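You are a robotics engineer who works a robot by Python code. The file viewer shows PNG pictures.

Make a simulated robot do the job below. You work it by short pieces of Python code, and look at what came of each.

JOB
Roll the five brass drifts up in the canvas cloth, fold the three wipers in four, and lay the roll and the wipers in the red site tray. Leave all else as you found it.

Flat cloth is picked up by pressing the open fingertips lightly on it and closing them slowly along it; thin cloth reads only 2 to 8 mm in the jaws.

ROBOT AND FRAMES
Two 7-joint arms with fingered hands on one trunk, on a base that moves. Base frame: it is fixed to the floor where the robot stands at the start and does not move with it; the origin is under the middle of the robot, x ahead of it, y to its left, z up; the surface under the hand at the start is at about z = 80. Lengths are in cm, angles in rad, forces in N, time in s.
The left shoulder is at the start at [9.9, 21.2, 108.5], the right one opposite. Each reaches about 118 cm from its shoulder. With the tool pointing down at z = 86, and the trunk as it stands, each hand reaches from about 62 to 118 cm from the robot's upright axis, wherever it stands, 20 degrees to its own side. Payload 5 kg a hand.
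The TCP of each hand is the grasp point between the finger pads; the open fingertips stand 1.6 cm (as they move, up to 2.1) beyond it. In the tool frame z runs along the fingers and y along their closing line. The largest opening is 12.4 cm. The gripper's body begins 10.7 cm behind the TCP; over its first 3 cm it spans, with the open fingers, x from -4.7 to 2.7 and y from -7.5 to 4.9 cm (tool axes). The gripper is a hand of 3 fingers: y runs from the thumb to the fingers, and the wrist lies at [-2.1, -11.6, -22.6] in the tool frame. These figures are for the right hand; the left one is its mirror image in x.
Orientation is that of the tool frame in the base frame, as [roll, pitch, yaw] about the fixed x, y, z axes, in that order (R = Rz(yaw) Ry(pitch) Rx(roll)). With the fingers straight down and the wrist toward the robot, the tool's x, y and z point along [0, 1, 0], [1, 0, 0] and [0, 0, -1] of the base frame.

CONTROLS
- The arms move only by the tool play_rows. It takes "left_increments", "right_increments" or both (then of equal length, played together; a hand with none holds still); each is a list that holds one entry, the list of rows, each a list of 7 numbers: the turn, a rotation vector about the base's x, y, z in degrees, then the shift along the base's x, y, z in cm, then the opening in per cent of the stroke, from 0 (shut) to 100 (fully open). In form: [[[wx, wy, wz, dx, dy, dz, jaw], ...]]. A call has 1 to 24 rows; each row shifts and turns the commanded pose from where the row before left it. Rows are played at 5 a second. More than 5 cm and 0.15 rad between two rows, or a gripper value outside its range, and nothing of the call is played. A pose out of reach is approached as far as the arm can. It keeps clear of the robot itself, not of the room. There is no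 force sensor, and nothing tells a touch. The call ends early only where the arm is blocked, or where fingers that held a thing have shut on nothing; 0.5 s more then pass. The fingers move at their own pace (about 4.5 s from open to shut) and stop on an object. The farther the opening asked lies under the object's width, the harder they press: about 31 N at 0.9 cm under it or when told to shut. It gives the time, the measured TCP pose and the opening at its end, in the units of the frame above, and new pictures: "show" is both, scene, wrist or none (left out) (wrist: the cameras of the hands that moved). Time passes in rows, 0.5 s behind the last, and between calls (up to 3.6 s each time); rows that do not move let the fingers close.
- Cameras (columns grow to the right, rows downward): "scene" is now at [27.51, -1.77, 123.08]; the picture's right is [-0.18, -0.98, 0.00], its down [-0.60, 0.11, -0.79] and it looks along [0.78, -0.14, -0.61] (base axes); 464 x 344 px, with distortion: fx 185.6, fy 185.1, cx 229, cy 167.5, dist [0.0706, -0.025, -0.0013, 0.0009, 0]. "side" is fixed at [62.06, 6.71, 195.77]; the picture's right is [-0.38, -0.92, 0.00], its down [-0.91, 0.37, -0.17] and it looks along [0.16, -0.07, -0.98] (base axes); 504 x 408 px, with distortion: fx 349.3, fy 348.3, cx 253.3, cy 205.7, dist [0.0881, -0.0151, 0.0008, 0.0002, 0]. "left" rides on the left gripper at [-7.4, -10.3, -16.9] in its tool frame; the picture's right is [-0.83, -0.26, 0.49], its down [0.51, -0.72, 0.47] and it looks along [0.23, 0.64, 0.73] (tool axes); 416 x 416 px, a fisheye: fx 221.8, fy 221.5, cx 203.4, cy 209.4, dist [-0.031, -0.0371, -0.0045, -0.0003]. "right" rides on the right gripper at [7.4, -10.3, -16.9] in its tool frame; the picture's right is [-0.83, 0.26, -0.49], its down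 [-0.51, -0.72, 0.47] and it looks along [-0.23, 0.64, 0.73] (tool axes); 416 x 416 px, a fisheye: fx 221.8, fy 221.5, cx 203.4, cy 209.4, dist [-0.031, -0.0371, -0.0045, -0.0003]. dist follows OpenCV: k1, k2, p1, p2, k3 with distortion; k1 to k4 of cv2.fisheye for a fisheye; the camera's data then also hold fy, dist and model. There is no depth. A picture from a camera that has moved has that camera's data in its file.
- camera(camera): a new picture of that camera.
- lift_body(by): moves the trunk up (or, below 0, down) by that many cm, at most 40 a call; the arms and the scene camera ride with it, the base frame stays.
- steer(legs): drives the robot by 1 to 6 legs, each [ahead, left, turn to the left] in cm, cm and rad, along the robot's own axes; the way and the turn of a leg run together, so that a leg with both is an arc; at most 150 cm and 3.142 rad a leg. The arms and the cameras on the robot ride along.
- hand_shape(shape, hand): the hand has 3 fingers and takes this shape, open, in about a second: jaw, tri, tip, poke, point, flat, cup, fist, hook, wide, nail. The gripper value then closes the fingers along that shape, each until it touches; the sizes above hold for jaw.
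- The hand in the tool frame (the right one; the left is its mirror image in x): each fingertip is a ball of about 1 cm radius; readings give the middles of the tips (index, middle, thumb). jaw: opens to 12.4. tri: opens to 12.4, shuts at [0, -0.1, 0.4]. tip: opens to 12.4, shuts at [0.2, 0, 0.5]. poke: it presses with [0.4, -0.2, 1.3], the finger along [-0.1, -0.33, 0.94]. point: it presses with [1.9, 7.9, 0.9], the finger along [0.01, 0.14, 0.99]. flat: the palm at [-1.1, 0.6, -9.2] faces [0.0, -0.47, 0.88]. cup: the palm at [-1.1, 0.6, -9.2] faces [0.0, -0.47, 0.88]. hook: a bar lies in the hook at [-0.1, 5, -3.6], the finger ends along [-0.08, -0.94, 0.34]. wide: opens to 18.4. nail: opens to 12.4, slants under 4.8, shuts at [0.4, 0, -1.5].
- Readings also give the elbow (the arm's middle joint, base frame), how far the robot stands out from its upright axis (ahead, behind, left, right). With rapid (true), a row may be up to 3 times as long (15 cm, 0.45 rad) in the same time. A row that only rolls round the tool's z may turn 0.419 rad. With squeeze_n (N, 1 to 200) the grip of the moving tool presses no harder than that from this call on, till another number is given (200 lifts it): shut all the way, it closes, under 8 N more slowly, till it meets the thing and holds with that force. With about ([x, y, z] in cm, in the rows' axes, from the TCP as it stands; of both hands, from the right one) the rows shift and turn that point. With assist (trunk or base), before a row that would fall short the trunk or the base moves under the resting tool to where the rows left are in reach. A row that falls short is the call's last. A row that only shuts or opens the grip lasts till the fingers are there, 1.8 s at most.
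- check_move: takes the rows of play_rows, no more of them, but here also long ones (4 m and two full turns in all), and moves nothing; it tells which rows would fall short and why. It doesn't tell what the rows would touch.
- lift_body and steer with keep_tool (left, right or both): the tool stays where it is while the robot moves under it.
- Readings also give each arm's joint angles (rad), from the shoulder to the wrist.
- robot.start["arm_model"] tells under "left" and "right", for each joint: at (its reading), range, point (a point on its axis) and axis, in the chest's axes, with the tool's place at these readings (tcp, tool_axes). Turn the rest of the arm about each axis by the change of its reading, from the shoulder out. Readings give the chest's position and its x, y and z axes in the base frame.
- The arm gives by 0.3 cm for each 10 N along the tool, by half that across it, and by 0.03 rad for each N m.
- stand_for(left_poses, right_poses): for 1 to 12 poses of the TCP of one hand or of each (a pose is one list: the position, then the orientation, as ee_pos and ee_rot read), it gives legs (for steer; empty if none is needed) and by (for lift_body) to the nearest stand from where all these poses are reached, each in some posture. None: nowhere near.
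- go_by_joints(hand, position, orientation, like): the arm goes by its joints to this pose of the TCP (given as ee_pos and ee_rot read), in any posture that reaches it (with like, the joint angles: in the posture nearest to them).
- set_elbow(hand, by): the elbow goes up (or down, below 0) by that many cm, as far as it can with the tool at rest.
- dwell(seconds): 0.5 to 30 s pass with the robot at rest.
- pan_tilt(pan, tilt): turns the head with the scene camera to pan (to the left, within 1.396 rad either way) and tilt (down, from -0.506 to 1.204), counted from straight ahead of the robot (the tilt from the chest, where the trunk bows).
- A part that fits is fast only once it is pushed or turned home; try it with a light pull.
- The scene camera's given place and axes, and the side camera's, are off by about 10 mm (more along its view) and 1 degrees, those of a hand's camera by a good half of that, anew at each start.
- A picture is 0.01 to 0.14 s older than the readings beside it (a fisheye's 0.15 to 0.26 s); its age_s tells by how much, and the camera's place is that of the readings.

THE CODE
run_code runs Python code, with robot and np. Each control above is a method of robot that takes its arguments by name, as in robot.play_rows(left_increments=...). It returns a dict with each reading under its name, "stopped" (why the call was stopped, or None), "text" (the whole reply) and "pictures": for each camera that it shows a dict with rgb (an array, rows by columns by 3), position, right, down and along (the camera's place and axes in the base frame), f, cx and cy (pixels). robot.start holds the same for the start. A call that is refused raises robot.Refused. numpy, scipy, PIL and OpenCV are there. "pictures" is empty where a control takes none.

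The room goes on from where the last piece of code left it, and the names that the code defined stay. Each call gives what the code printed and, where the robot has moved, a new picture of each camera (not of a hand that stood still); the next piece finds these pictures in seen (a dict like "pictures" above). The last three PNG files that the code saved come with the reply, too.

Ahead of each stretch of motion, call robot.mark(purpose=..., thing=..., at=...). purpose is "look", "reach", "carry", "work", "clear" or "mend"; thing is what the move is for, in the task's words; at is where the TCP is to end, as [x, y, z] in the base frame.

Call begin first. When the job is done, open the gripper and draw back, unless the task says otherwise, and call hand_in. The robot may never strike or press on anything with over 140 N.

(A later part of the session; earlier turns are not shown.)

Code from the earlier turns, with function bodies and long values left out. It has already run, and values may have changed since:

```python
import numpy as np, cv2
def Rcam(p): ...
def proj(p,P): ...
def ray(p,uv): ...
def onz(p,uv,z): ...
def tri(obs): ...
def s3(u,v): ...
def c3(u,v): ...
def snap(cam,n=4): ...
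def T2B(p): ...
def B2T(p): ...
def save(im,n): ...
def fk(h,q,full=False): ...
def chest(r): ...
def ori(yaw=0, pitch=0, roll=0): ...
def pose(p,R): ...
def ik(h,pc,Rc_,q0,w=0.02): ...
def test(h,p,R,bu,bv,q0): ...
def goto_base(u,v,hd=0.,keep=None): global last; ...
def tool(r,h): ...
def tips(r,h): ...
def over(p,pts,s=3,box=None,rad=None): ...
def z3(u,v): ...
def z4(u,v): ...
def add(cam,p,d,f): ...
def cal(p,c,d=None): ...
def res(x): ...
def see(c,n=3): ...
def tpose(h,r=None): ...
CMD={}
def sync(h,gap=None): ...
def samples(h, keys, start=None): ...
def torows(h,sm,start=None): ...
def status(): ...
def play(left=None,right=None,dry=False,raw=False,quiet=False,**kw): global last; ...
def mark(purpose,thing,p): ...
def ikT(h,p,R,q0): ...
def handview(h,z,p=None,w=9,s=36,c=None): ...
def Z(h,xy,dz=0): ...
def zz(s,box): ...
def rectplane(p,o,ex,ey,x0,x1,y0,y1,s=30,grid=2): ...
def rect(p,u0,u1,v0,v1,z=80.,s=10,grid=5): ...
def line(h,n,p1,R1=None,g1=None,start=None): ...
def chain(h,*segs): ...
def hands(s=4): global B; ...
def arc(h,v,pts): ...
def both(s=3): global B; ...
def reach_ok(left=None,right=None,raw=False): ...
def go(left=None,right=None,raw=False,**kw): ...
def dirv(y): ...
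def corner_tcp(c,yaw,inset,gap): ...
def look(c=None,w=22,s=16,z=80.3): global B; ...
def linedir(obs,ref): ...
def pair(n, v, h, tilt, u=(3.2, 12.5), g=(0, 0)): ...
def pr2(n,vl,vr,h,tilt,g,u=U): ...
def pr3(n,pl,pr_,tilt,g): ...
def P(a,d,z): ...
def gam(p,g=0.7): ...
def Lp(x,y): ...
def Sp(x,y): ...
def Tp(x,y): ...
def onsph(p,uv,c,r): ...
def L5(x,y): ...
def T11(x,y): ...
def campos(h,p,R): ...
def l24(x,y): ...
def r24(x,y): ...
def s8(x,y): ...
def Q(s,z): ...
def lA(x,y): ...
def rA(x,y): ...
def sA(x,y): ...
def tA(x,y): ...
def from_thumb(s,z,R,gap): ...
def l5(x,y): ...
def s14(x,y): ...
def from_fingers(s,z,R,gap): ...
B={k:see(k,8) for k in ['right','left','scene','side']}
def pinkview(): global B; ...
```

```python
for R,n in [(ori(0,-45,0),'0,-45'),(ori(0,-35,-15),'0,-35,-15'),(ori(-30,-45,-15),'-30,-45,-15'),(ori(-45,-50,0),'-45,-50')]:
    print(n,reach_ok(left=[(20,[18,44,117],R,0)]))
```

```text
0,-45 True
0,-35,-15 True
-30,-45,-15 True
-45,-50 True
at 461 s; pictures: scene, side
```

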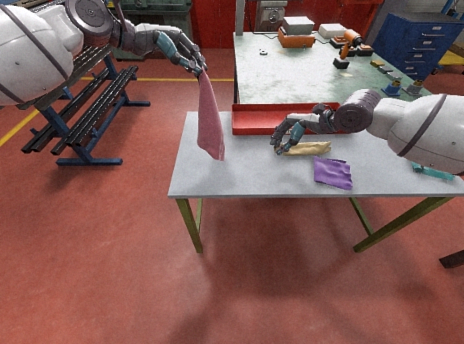

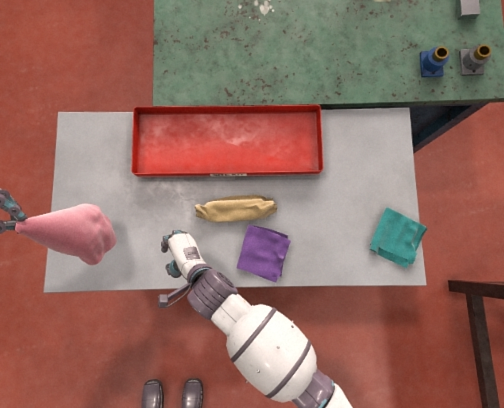

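```python
go(left=[(11,[18,44,118.5],ori(0,-50,0),0),(3,None,None,0)])
last=robot.dwell(seconds=0.6)
def pinkview():
    global B
    B={k:see(k,5) for k in ['right','left','scene','side']}
    save(np.hstack([over(gam(B['left'],.9),[],3.6,(130,130,380,380)),over(gam(B['right'],.9),[],4.5,(10,40,180,240))]),'a.png')
    save(np.hstack([over(gam(B['scene'],.8),[],8,(165,65,260,175)),over(gam(B['side'],.9),[],8,(15,175,135,285))]),'b.png')
pinkview()
```

```text
left at [ 17.97  43.92 118.5 ] err [-0.03 -0.08  0.  ] rot [0.06 0.11 0.09] gap 0.33 tips [-1.2   1.12  0.56  1.49  0.51  0.13 -0.46 -0.6   0.2 ] q [ 2.18  0.32 -1.69  0.94  1.9  -1.83  0.64] elb [-10.15  68.62 137.8 ]
right at [ 8.01 17.98 96.95] err [ 0.01 -0.02 -0.05] rot [-0.24 -0.25  0.05] gap 2.99 tips [ 0.81  2.49  0.45 -1.58  2.34  0.45  0.   -2.5   0.31] q [ 1.64  1.1  -1.43  1.94  1.3  -0.74  0.93] elb [-32.53 -26.35 120.78]
at 466 s; pictures: scene, left, side, a.png, b.png
```

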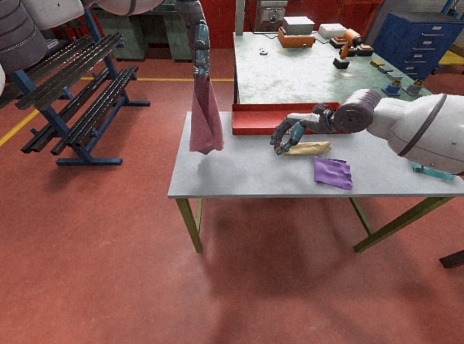

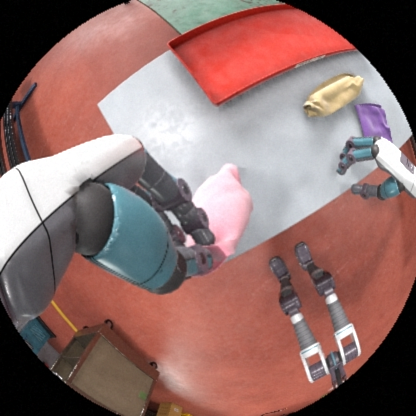

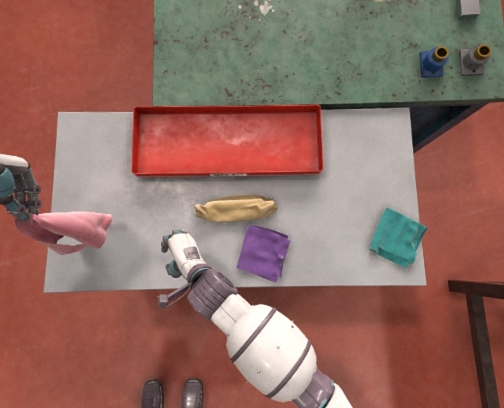

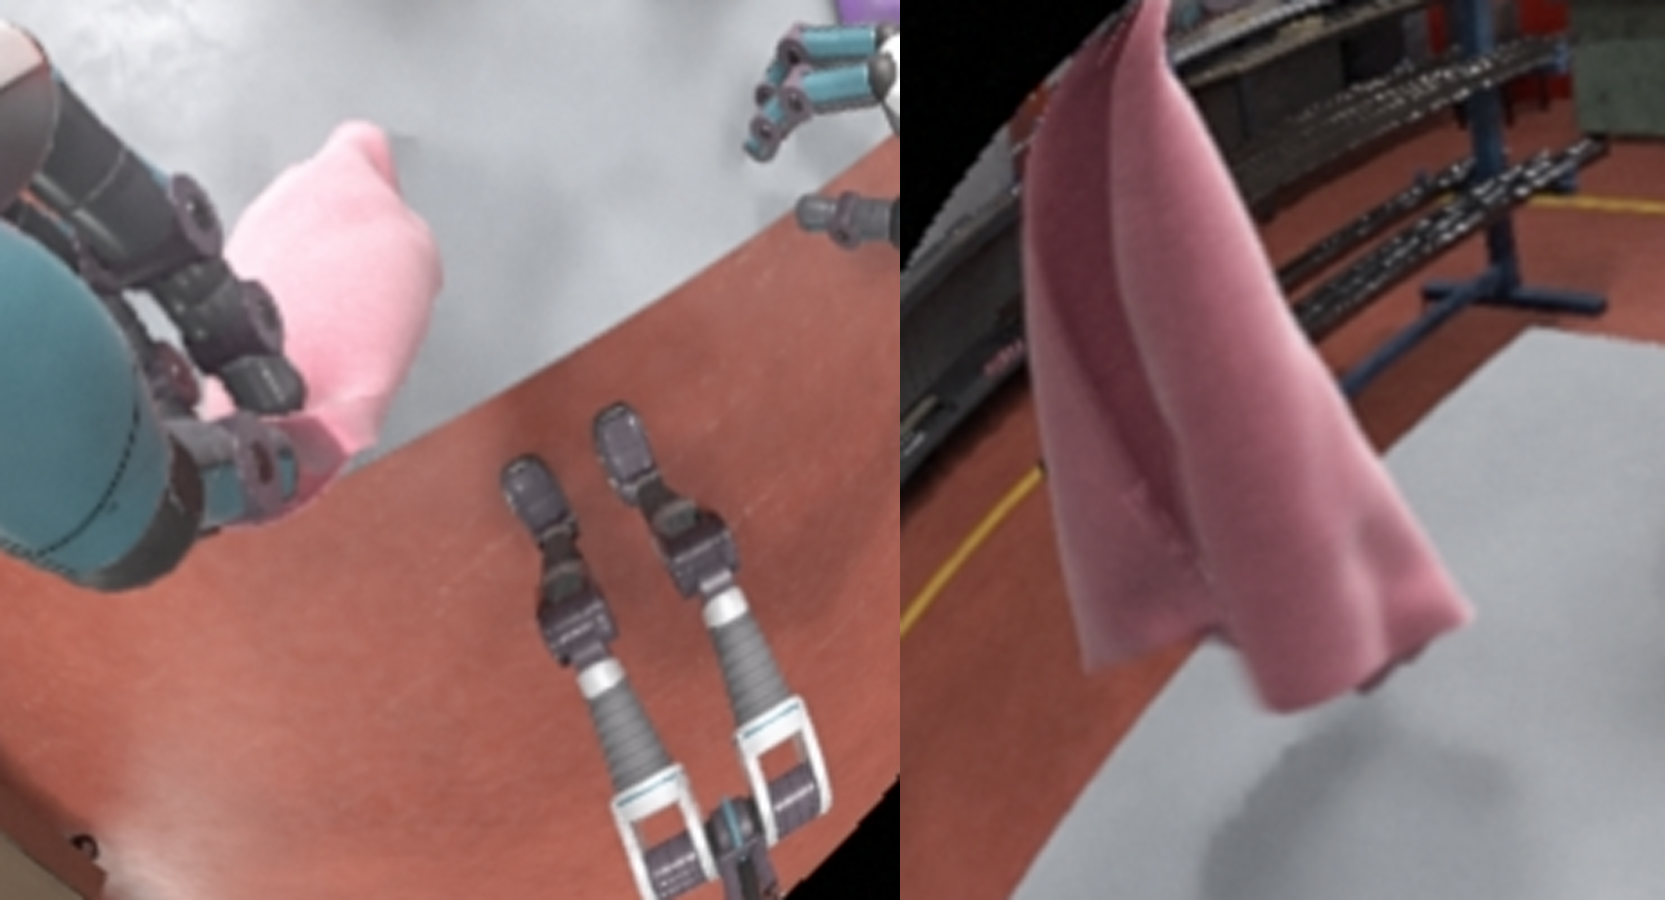

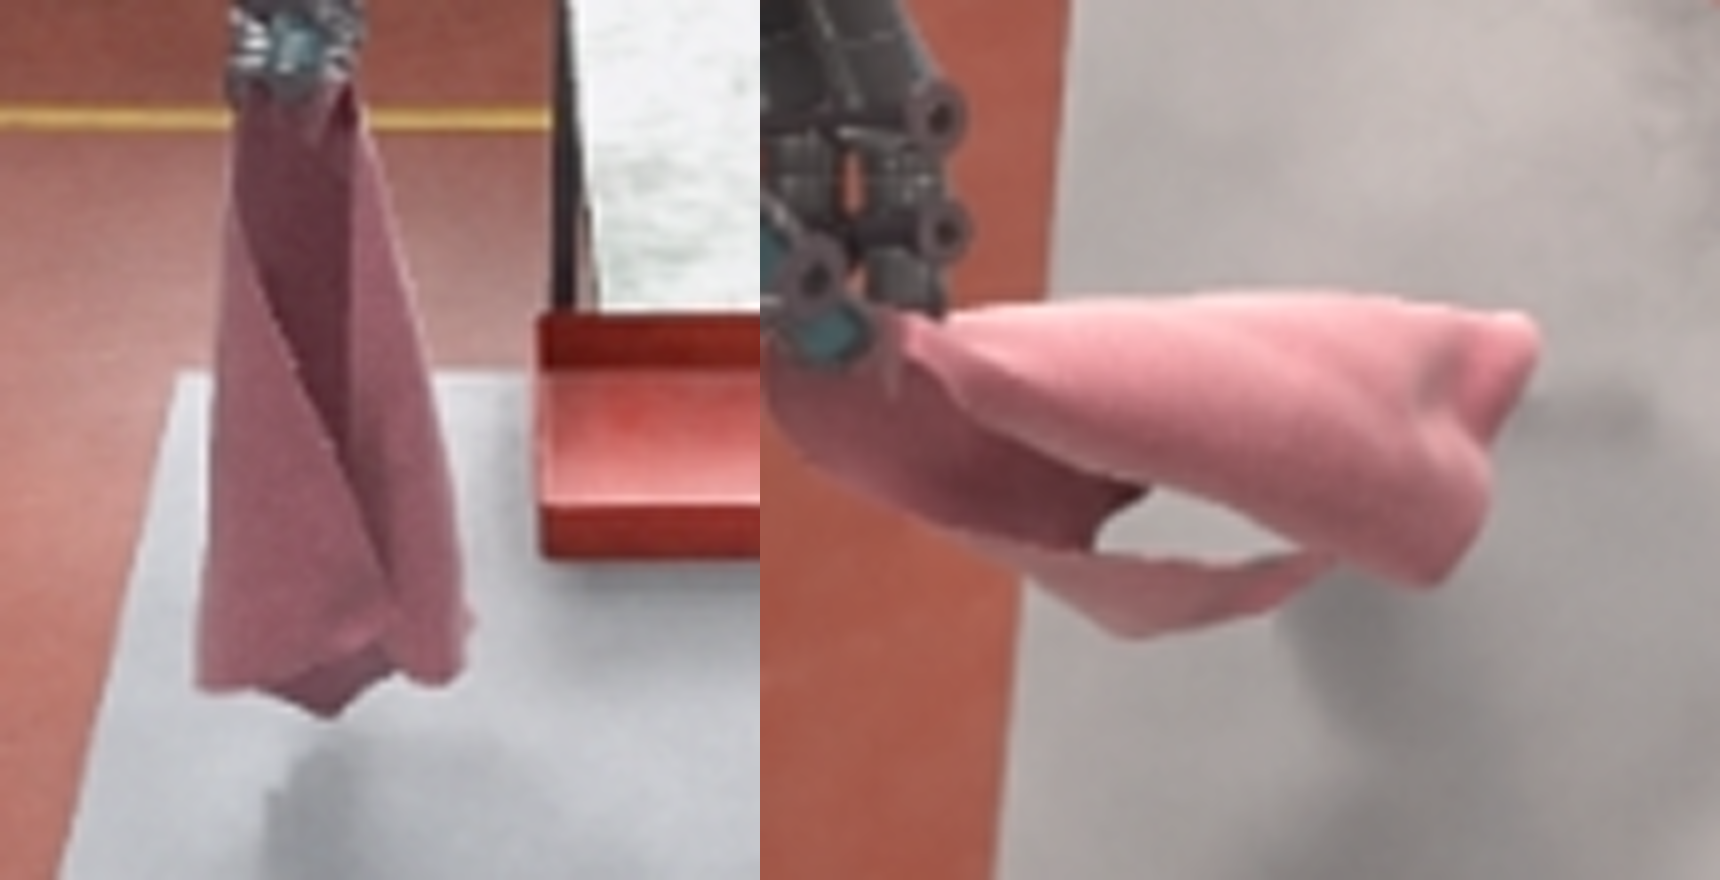

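```python
B={k:see(k,8) for k in ['right','left','scene','side']}
def S8(x,y): return np.array([165+(x+.5)/8-.5,65+(y+.5)/8-.5])
def R45(x,y): return np.array([10+(x-900+.5)/4.5-.5,40+(y+.5)/4.5-.5])
def T8(x,y): return np.array([15+(x-760+.5)/8-.5,175+(y+.5)/8-.5])
def polyd(q,P):
    P=np.array(P);a=P[:-1];b=P[1:];t=np.clip(((q-a)*(b-a)).sum(1)/((b-a)**2).sum(1),0,1);return np.linalg.norm(a+t[:,None]*(b-a)-q,axis=1).min()
def match(p,uv,others,rng=(50,95)):
    o=np.asarray(p['position']);d=ray(p,uv)[0];best=[]
    for t in np.arange(*rng,0.1):
        X=o+t*d;best.append((sum(polyd(proj(pp,X)[0],P)**2 for pp,P in others),t))
    e,t=min(best);return B2T(o+t*d).round(1),round(e**.5,2)
topE=[T8(*q) for q in [(820,470),(940,520),(1090,553),(1240,567),(1340,555)]]
rE=[R45(*q) for q in [(1030,230),(1045,290),(1090,400),(1140,495),(1195,560),(1215,615)]]
for q in [(245,230),(300,365),(345,465),(385,570),(398,620)]:
    print(q,match(B['scene'],S8(*q),[(B['side'],topE)]),match(B['scene'],S8(*q),[(B['right'],rE)]))
topR=[T8(*q) for q in [(960,405),(1100,465),(1200,505),(1310,555),(1430,588)]]
for q in [(355,230),(355,365),(360,465)]: print('right flap',match(B['scene'],S8(*q),[(B['side'],topR)]))
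print('lobe tip',B2T(tri([(B['scene'],S8(440,686)),(B['side'],T8(1435,588)),(B['right'],R45(1285,712))])[0]).round(1))
save(np.hstack([over(gam(B['scene'],.8),[],14,(180,105,235,165)),over(gam(B['right'],.9),[],8,(40,100,145,205))]),'a.png')
```

```text
(245, 230) (array([ 14.1,  45.5, 114.1]), np.float64(0.18)) (array([ 13.2,  45.3, 114.5]), np.float64(16.82))
(300, 365) (array([ 12.8,  43.8, 109.1]), np.float64(0.03)) (array([ 12.5,  43.8, 109.3]), np.float64(0.13))
(345, 465) (array([ 12.4,  42.4, 104.5]), np.float64(0.13)) (array([ 12.1,  42.4, 104.7]), np.float64(0.13))
(385, 570) (array([12.5, 41.1, 98.7]), np.float64(0.04)) (array([12.6, 41.1, 98.6]), np.float64(0.16))
(398, 620) (array([12.9, 40.7, 95.3]), np.float64(0.18)) (array([12.3, 40.7, 95.8]), np.float64(0.18))
right flap (array([ 15.4,  41.4, 113.4]), np.float64(0.06))
right flap (array([ 14.9,  41.8, 107.8]), np.float64(0.11))
right flap (array([ 14.3,  42. , 103.2]), np.float64(0.09))
lobe tip [11.9 38.9 91.7]
at 466 s; pictures: a.png
```

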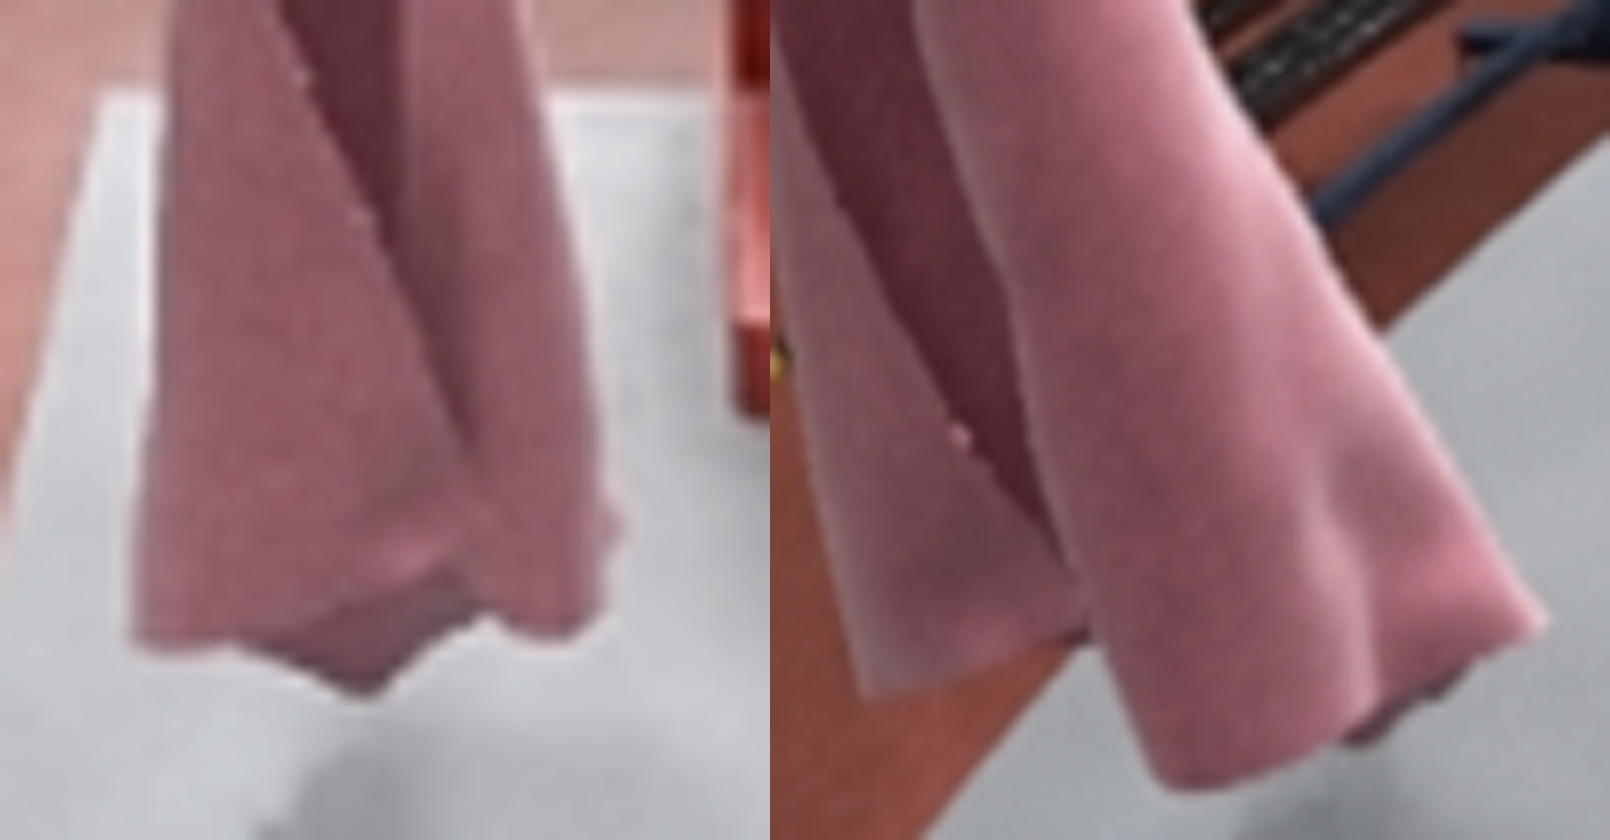

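```python
RR=ori(15,22,40);G=2.6
def fromF(F,R=None,g=None):
    R=RR if R is None else R;g=G if g is None else g
    return np.array(F,float)-R@np.array([-0.35,g/2+0.98,0.48])
Rk=[(8,fromF([12,35,110.5]),RR,G),(3,fromF([13.8,41.3,110.3]),RR,G),(3,fromF([14.7,44.0,109.3]),RR,G),(3,fromF([14.6,45.2,106.5]),RR,G)]
print([campos('right',k[1],RR).round(1) for k in Rk],campos('left',*CMD['left'][:2]).round(1))
mark('reach','pink wiper',fromF([14.2,42.8,97.3]))
go(right=Rk)
B={k:see(k,5) for k in ['right','left','scene','side']}
T=tips(last,'right');print(B2T(T).round(1))
save(np.hstack([over(gam(B['right'],.8),[],3.3,(60,150,320,416)),over(gam(B['side'],.9),[],8,(15,175,135,285))[:878]]),'a.png')
save(over(gam(B['scene'],.8),[],8,(165,65,275,175)),'b.png')
```

```text
[array([ -5.2,  29. , 124.2]), array([ -3.4,  35.3, 124. ]), array([ -2.5,  38. , 123. ]), array([ -2.6,  39.2, 120.2])] [ 24.3  36.6 137.3]
left at [ 17.99  43.99 118.49] err [-0.01 -0.01 -0.01] rot [0.06 0.11 0.09] gap 0.33 tips [-1.2   1.12  0.56  1.49  0.51  0.13 -0.46 -0.6   0.2 ] q [ 2.18  0.32 -1.69  0.94  1.9  -1.83  0.64] elb [-10.15  68.62 137.8 ]
right at [ 12.28  45.18 106.44] err [0.04 0.07 0.03] rot [ 0.05 -0.2  -0.07] gap 2.42 tips [ 0.83  2.31  0.58 -1.55  2.25  0.4   0.06 -2.4   0.4 ] q [ 1.51  0.66 -1.26  2.    0.43 -0.83  1.67] elb [-19.94 -12.17 111.81]
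[[ 14.5  46.2 107.2]
 [ 14.8  44.3 105.8]
 [ 10.1  45.5 105.5]]
at 472 s; pictures: scene, right, side, a.png, b.png
```

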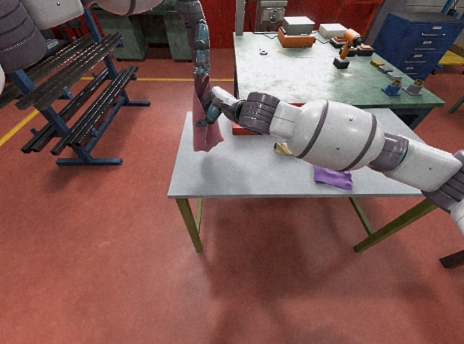

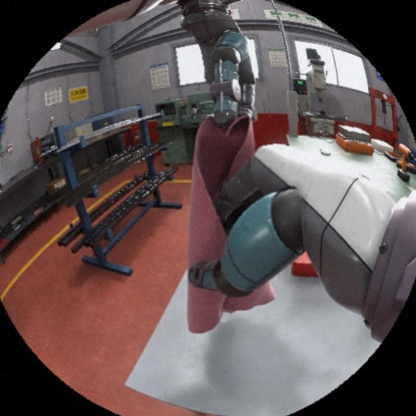

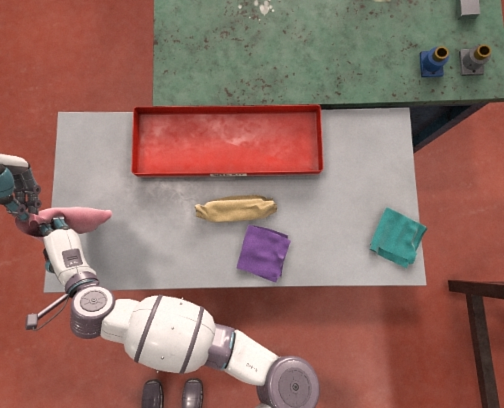

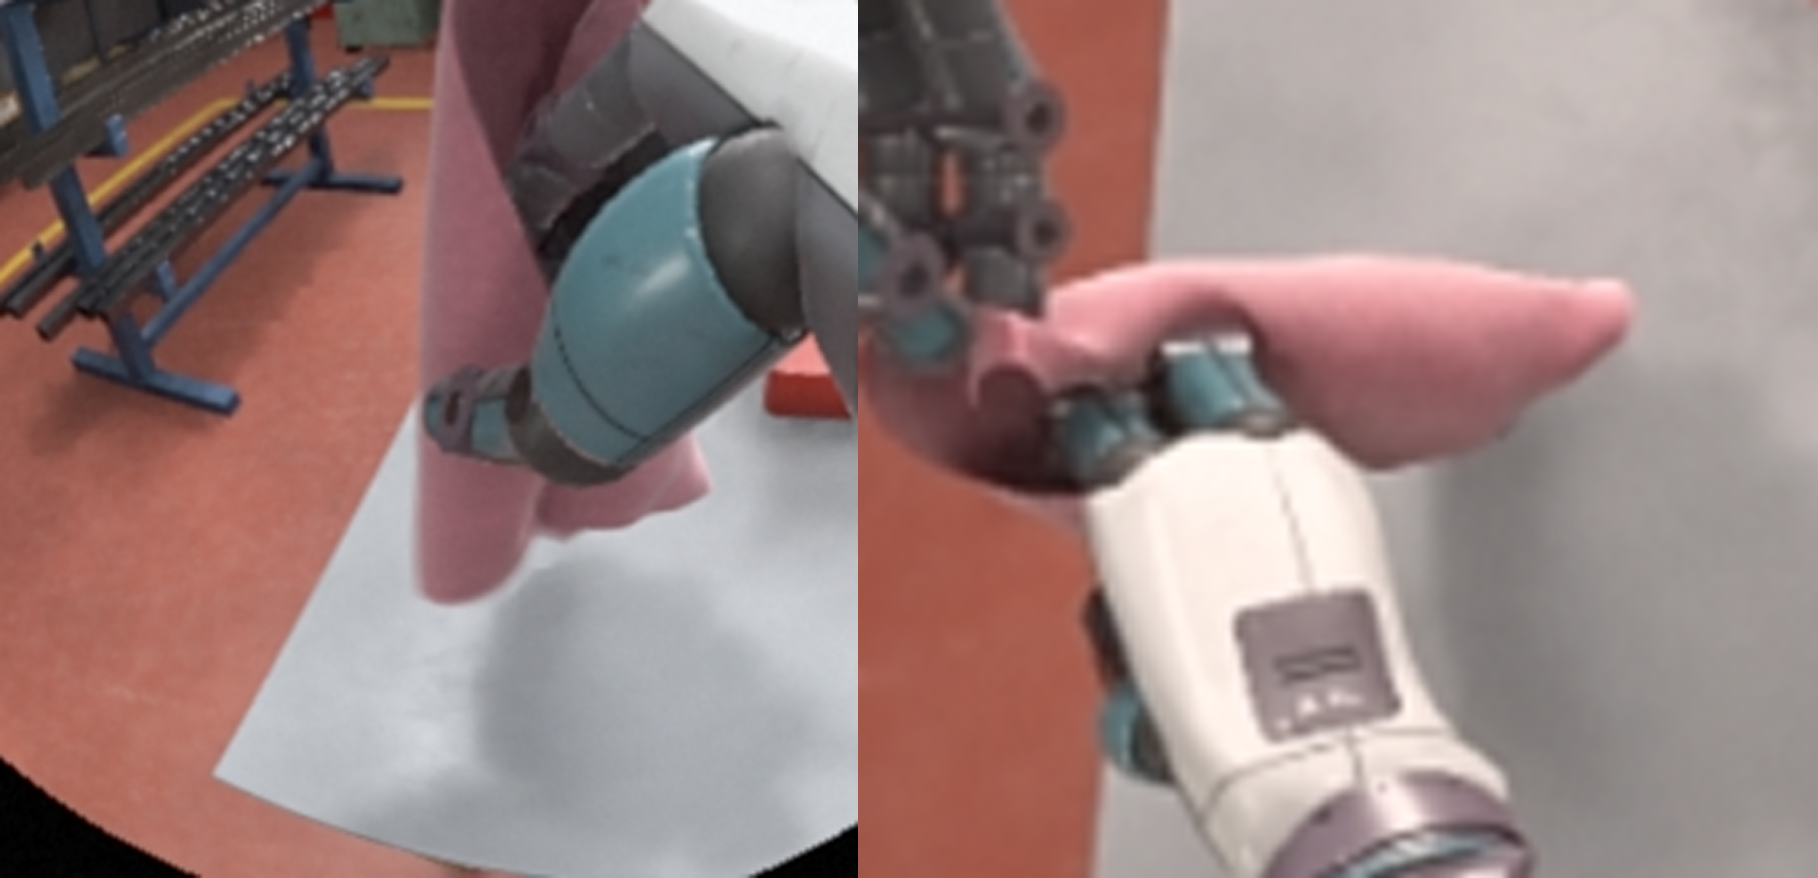

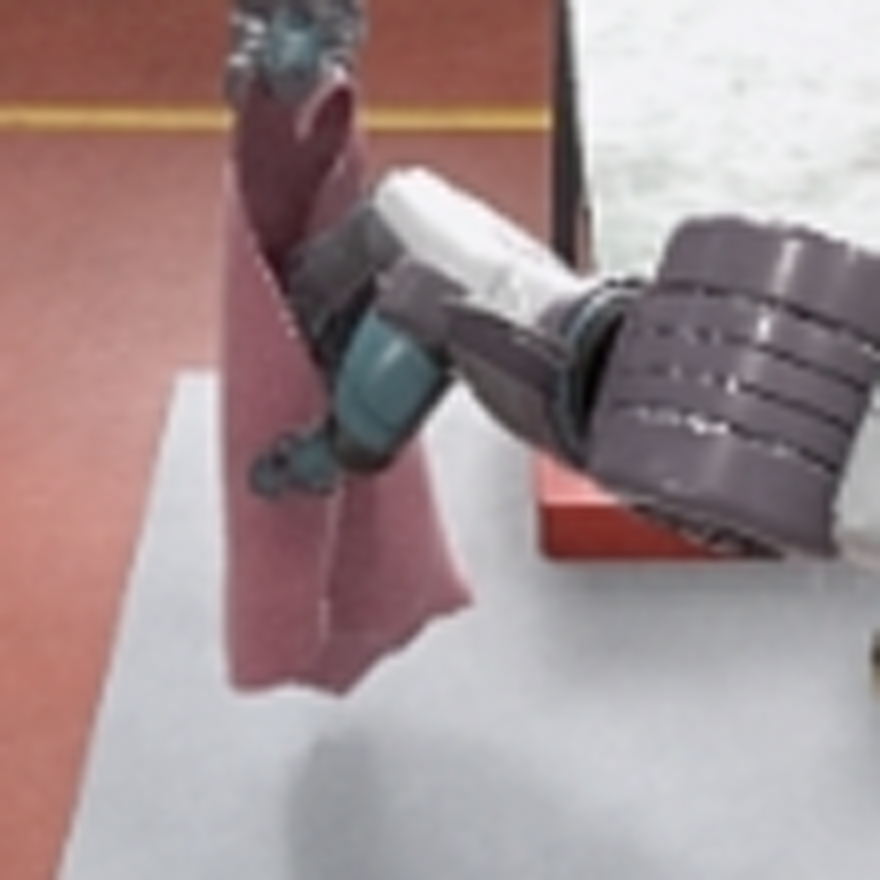

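```python
go(right=[(4,fromF([13.2,44.2,102.5]),RR,G),(4,fromF([12.2,43.2,98.3]),RR,G)])
B={k:see(k,5) for k in ['right','left','scene','side']}
T=tips(last,'right');print(B2T(T).round(1))
save(np.hstack([over(gam(B['right'],.8),T,5,(130,170,290,330),rad=1),over(gam(B['scene'],.8),T,13.4,(180,110,240,170),rad=1)[:800]]),'a.png')
```

```text
left at [ 17.99  44.   118.5 ] err [-0.01 -0.    0.  ] rot [0.06 0.11 0.09] gap 0.33 tips [-1.2   1.12  0.56  1.49  0.51  0.13 -0.46 -0.6   0.2 ] q [ 2.18  0.32 -1.69  0.94  1.9  -1.83  0.64] elb [-10.15  68.62 137.8 ]
right at [ 9.9  43.22 98.28] err [0.06 0.11 0.07] rot [ 0.15 -0.35 -0.1 ] gap 2.42 tips [ 0.83  2.31  0.58 -1.55  2.25  0.4   0.06 -2.4   0.4 ] q [ 1.35  0.7  -1.26  2.02  0.27 -0.75  1.71] elb [-24.05 -13.8  106.99]
[[12.1 44.2 99.1]
 [12.5 42.4 97.7]
 [ 7.7 43.5 97.3]]
at 475 s; pictures: scene, right, side, a.png
```

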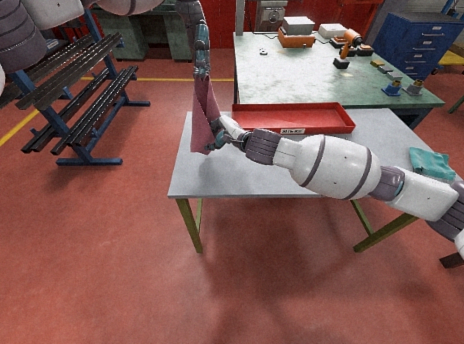

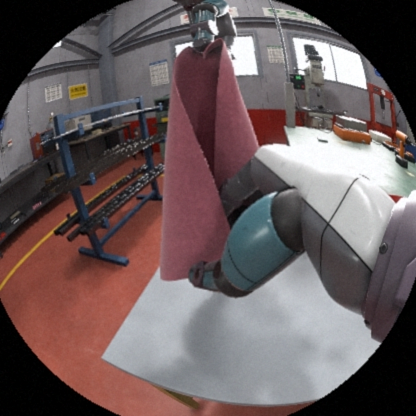

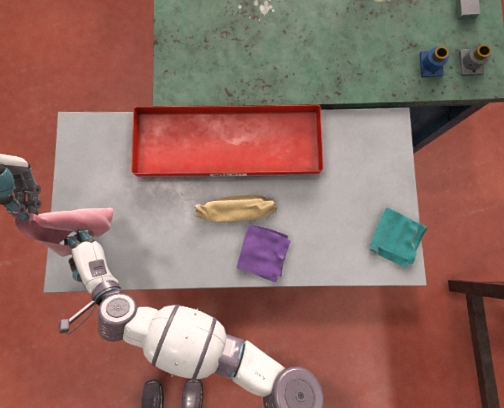

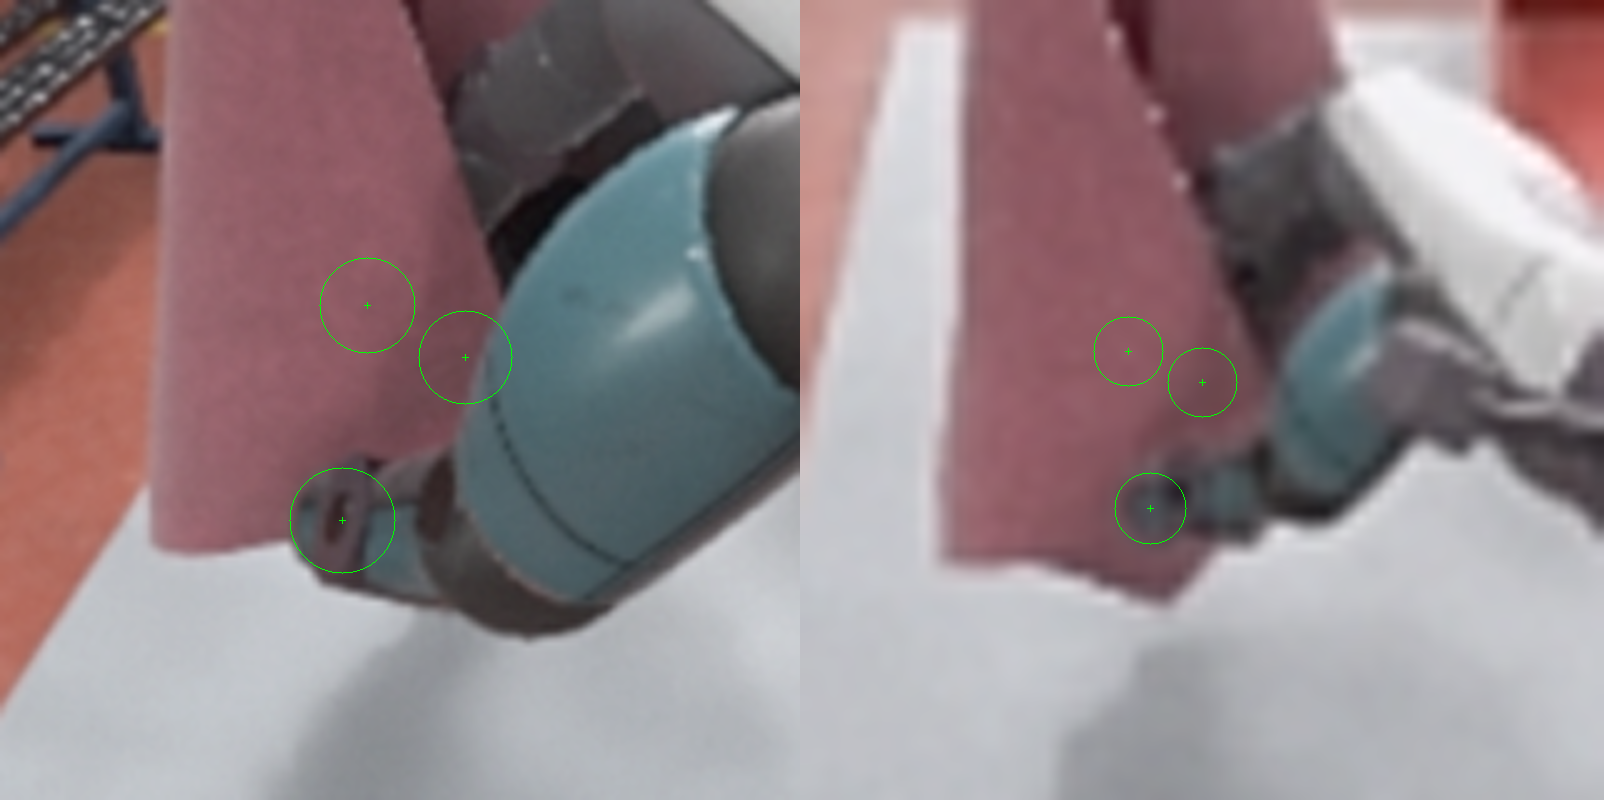

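```python
def onu(p,uv,u):
    o=B2T(p['position']);d=B2T(np.asarray(p['position'])+ray(p,uv)[0])-o;return o+d*(u-o[0])/d[0]
for xy in [(420,20),(460,160),(497,280),(280,545),(160,548)]: print(onu(B['right'],(130+xy[0]/5,170+xy[1]/5),11.0).round(1))
p=CMD['right'][0]+np.array([0.7,-1.4,-0.5])
try: go(right=[(3,p,RR,G),(8,None,None,0)],squeeze_n=200)
except RuntimeError: pass
B={k:see(k,5) for k in ['right','left','scene','side']}
save(np.hstack([over(gam(B['right'],.8),[],5,(130,170,290,330)),over(gam(B['scene'],.8),[],13.4,(180,110,240,170))[:800]]),'a.png')
```

```text
[ 11.   42.1 105.6]
[ 11.   41.7 103.1]
[ 11.   41.2 100.6]
[11.  46.9 92.3]
[11.  50.5 91.2]
left at [ 17.98  43.99 118.5 ] err [-0.02 -0.01  0.  ] rot [0.06 0.11 0.09] gap 0.33 tips [-1.2   1.12  0.56  1.49  0.51  0.13 -0.46 -0.6   0.2 ] q [ 2.18  0.32 -1.69  0.94  1.9  -1.83  0.64] elb [-10.15  68.62 137.8 ]
right at [10.55 41.8  97.76] err [0.01 0.09 0.05] rot [ 0.06 -0.24  0.01] gap 0.0 tips [ 0.79  0.88  0.6  -1.64  0.07  0.35  0.03 -0.62  0.42] q [ 1.36  0.73 -1.28  2.    0.28 -0.72  1.71] elb [-24.41 -14.77 107.69]
at 479 s; pictures: scene, right, side, a.png
```

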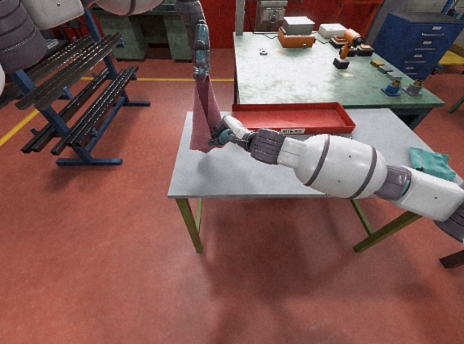

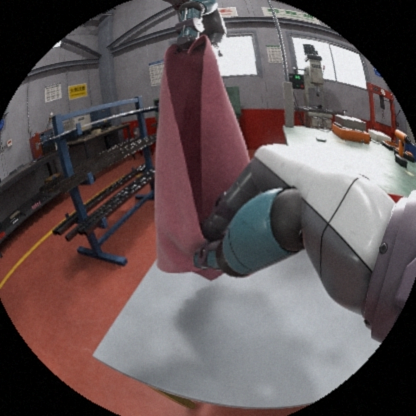

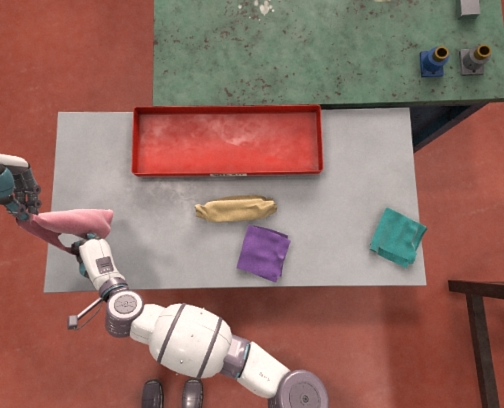

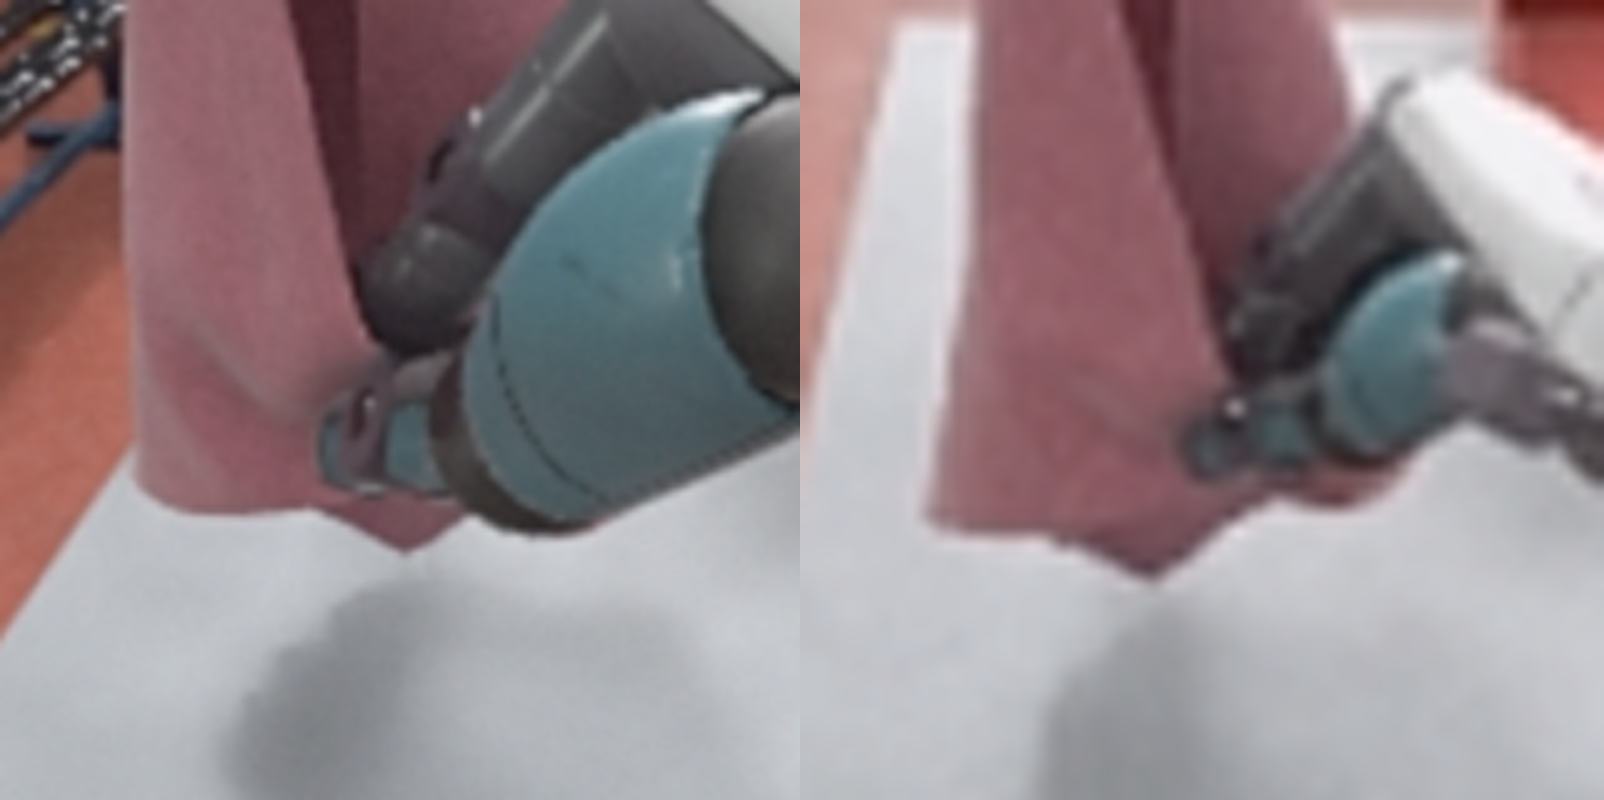

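```python
L=[(8,[13,46,116.5],ori(50,-42,0),0),(9,[6,48,113],ori(105,-35,0),0)]
R_=[(8,[8.5,31.5,102.5],ori(10,18,22),0),(9,[6,26.2,113],ori(5,15,0),0)]
sm=play(left=L,right=R_,dry=True)
print([round(float(np.linalg.norm(a[0]-b[0])),1) for a,b in zip(sm['left'],sm['right'])])
print([round(float(np.linalg.norm(campos('left',a[0],a[1])-campos('right',b[0],b[1]))),1) for a,b in zip(sm['left'],sm['right'])])
print(reach_ok(left=L+[(5,[9,48,106],ori(105,-30,0),0),(8,[28,48,90],ori(105,-25,0),0),(8,[12,48,84],ori(105,-15,0),0)]))
```

```text
left 17 rows, max step 1.2 0.11
right 17 rows, max step 1.92 0.044
every row is in reach
left fingertips at the last pose, as now bent (base frame): [[82.8, 57.2, 111.9], [80.1, 57.1, 112.6], [81.8, 56.0, 113.2]]
right fingertips at the last pose, as now bent (base frame): [[74.8, 36.8, 112.6], [73.4, 34.6, 112.7], [73.2, 36.5, 112.5]]
[22.1, 21.7, 21.3, 20.9, 20.7, 20.6, 20.7, 20.7, 20.5, 20.2, 20.1, 20.1, 20.4, 20.8, 21.3, 21.7, 21.8]
[38.6, 38.5, 38.1, 37.7, 37.2, 36.8, 36.4, 35.9, 35.3, 34.4, 33.5, 32.6, 31.8, 31.0, 30.4, 29.9, 29.4]
left hand would fall short: row 24 (row 24: the arm would meet the other arm; short by 0.5 cm and 0.017 rad; the last pose is in reach with the trunk moved by -5.0 cm; with assist the robot looks for a place from which the rows are in reach)
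left fingertips at the last pose, as now bent (base frame): [[88.4, 55.4, 83.2], [85.7, 55.1, 83.8], [87.4, 53.8, 84.0]]
False
at 479 s; pictures: scene, side
```

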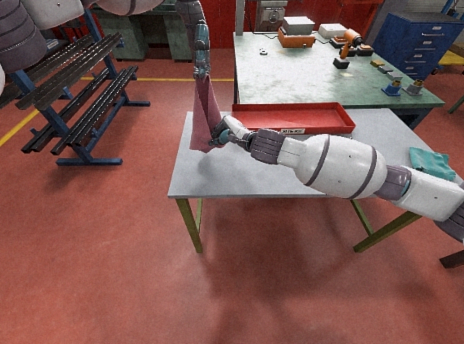

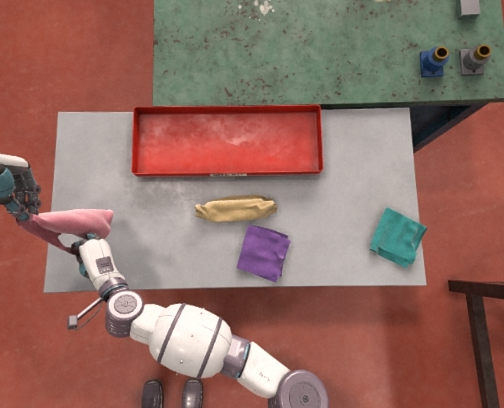

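```python
mark('work','pink wiper',[6,26.2,113])
try: go(left=L,right=R_)
except RuntimeError: pass
last=robot.dwell(seconds=0.6)
B={k:see(k,4) for k in ['left','right','scene','side']}
save(np.hstack([over(gam(B['left']),[],2.2,(60,60,416,416)),over(gam(B['right']),[],2.2,(0,60,356,416))]),'a.png')
save(over(gam(B['scene']),[],7,(160,70,300,200)),'b.png')
```

```text
left at [  5.98  47.97 113.02] err [-0.02 -0.03  0.02] rot [-0.07  0.34 -0.  ] gap 0.29 tips [-1.15  1.23  0.38  1.51  0.56  0.26 -0.17 -0.46  0.04] q [ 2.35  0.77 -1.85  1.88  1.82 -1.52  2.9 ] elb [-21.08  87.85 141.12]
right at [  6.04  26.23 113.02] err [0.04 0.03 0.02] rot [ 0.01 -0.16 -0.04] gap 0.0 tips [ 0.79  0.88  0.6  -1.64  0.07  0.35  0.   -0.5   0.42] q [ 1.86  0.87 -1.36  2.26  0.72 -1.45  1.29] elb [-22.63 -19.54 125.39]
at 485 s; pictures: scene, right, left, side, a.png, b.png
```

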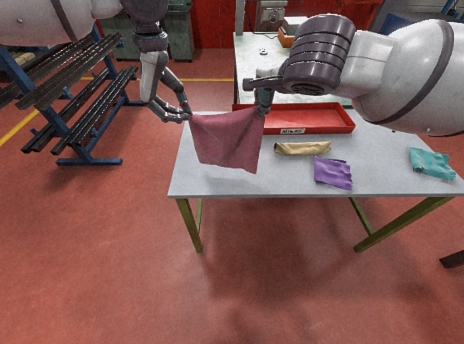

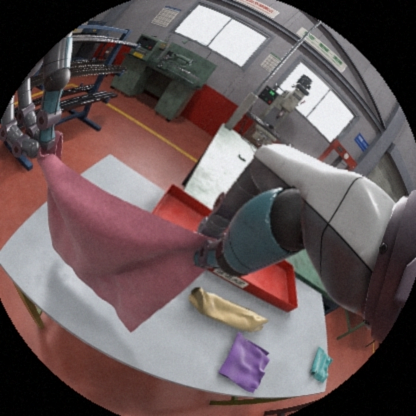

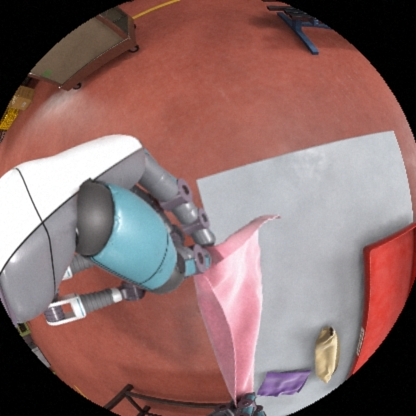

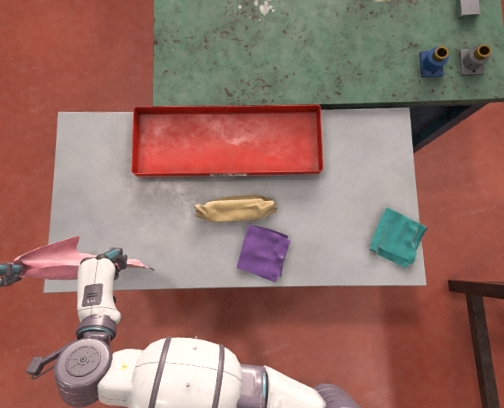

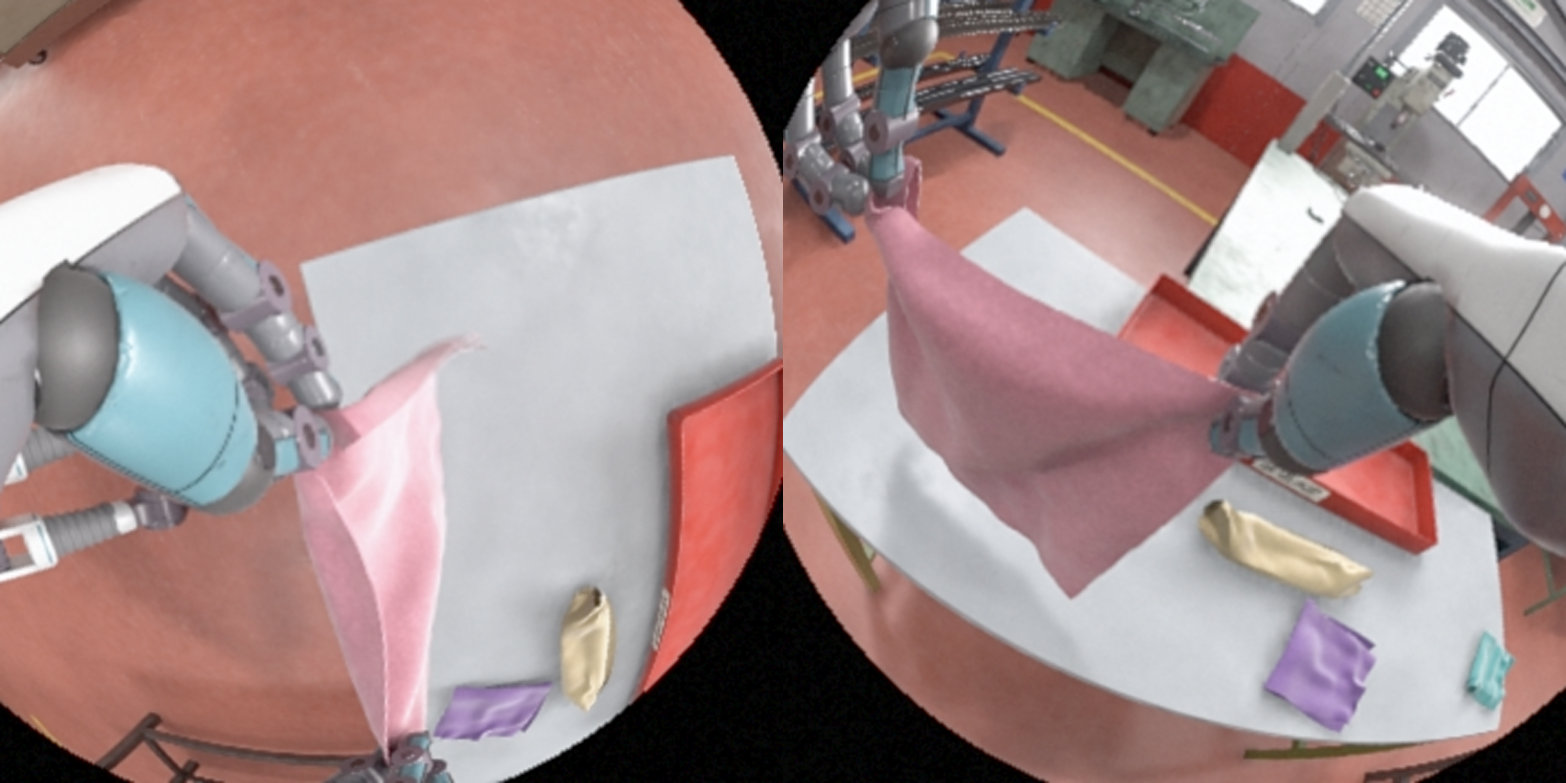

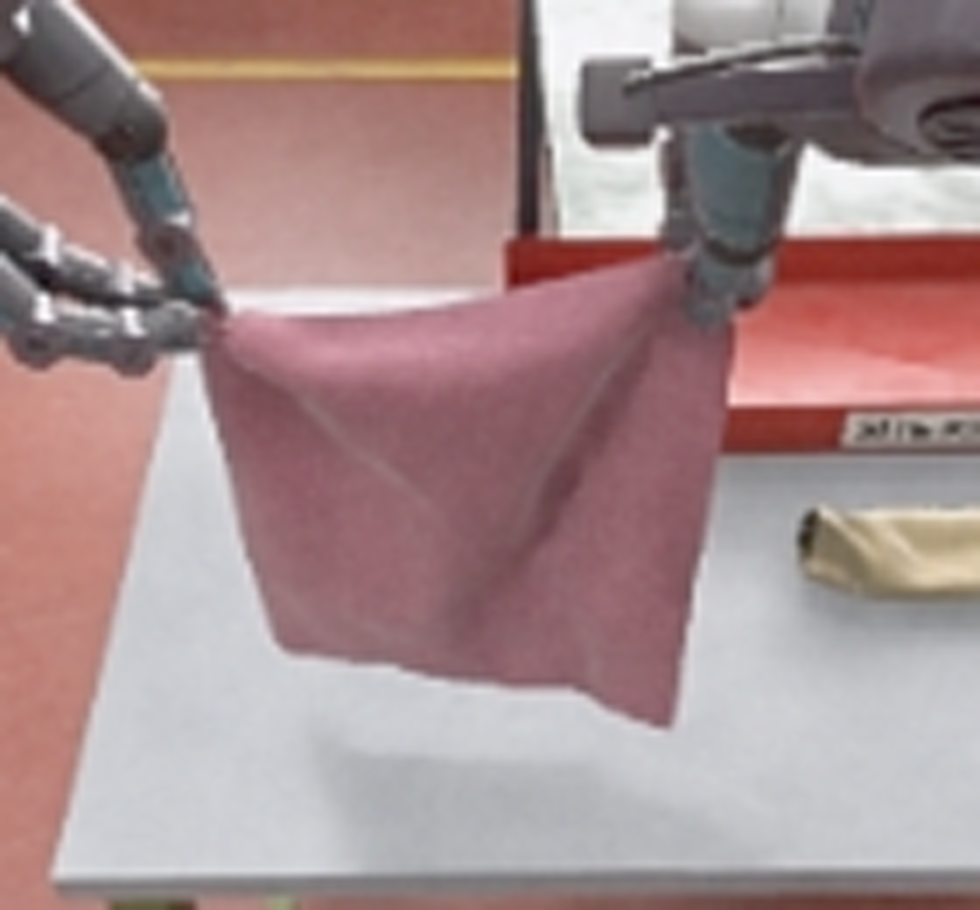

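```python
B={k:see(k,4) for k in ['left','right','scene','side']}
def l22(x,y): return (B['left'],(60+(x+.5)/2.2-.5,60+(y+.5)/2.2-.5))
def r22(x,y): return (B['right'],((x-783+.5)/2.2-.5,60+(y+.5)/2.2-.5))
def s7(x,y): return (B['scene'],(160+(x+.5)/7-.5,70+(y+.5)/7-.5))
for n,o in [('BR',[r22(1072,598),s7(672,729),(B['side'],(153,269))]),('BL',[l22(482,347),(B['side'],(79,237))]),('BLfold',[r22(900,412),s7(280,649)])]:
    X,r=tri(o);print(n,B2T(X).round(1),r)
save(np.hstack([rect(gam(B['left']),-4,22,18,58,z=87.0,s=20,grid=2),rect(gam(B['side']),-4,22,18,58,z=87.0,s=20,grid=2)]),'a.png')
save(np.hstack([over(gam(B['left']),[],7,(170,190,290,310)),over(gam(B['right']),[],7,(10,100,130,220))]),'b.png')
```

```text
BR [ 5.2 25.  85.2] [0.15 0.34 0.39]
BL [15.4 47.  87.1] [0.19 0.19]
BLfold [10.8 47.2 86.1] [0.13 0.13]
at 485 s; pictures: a.png, b.png
```

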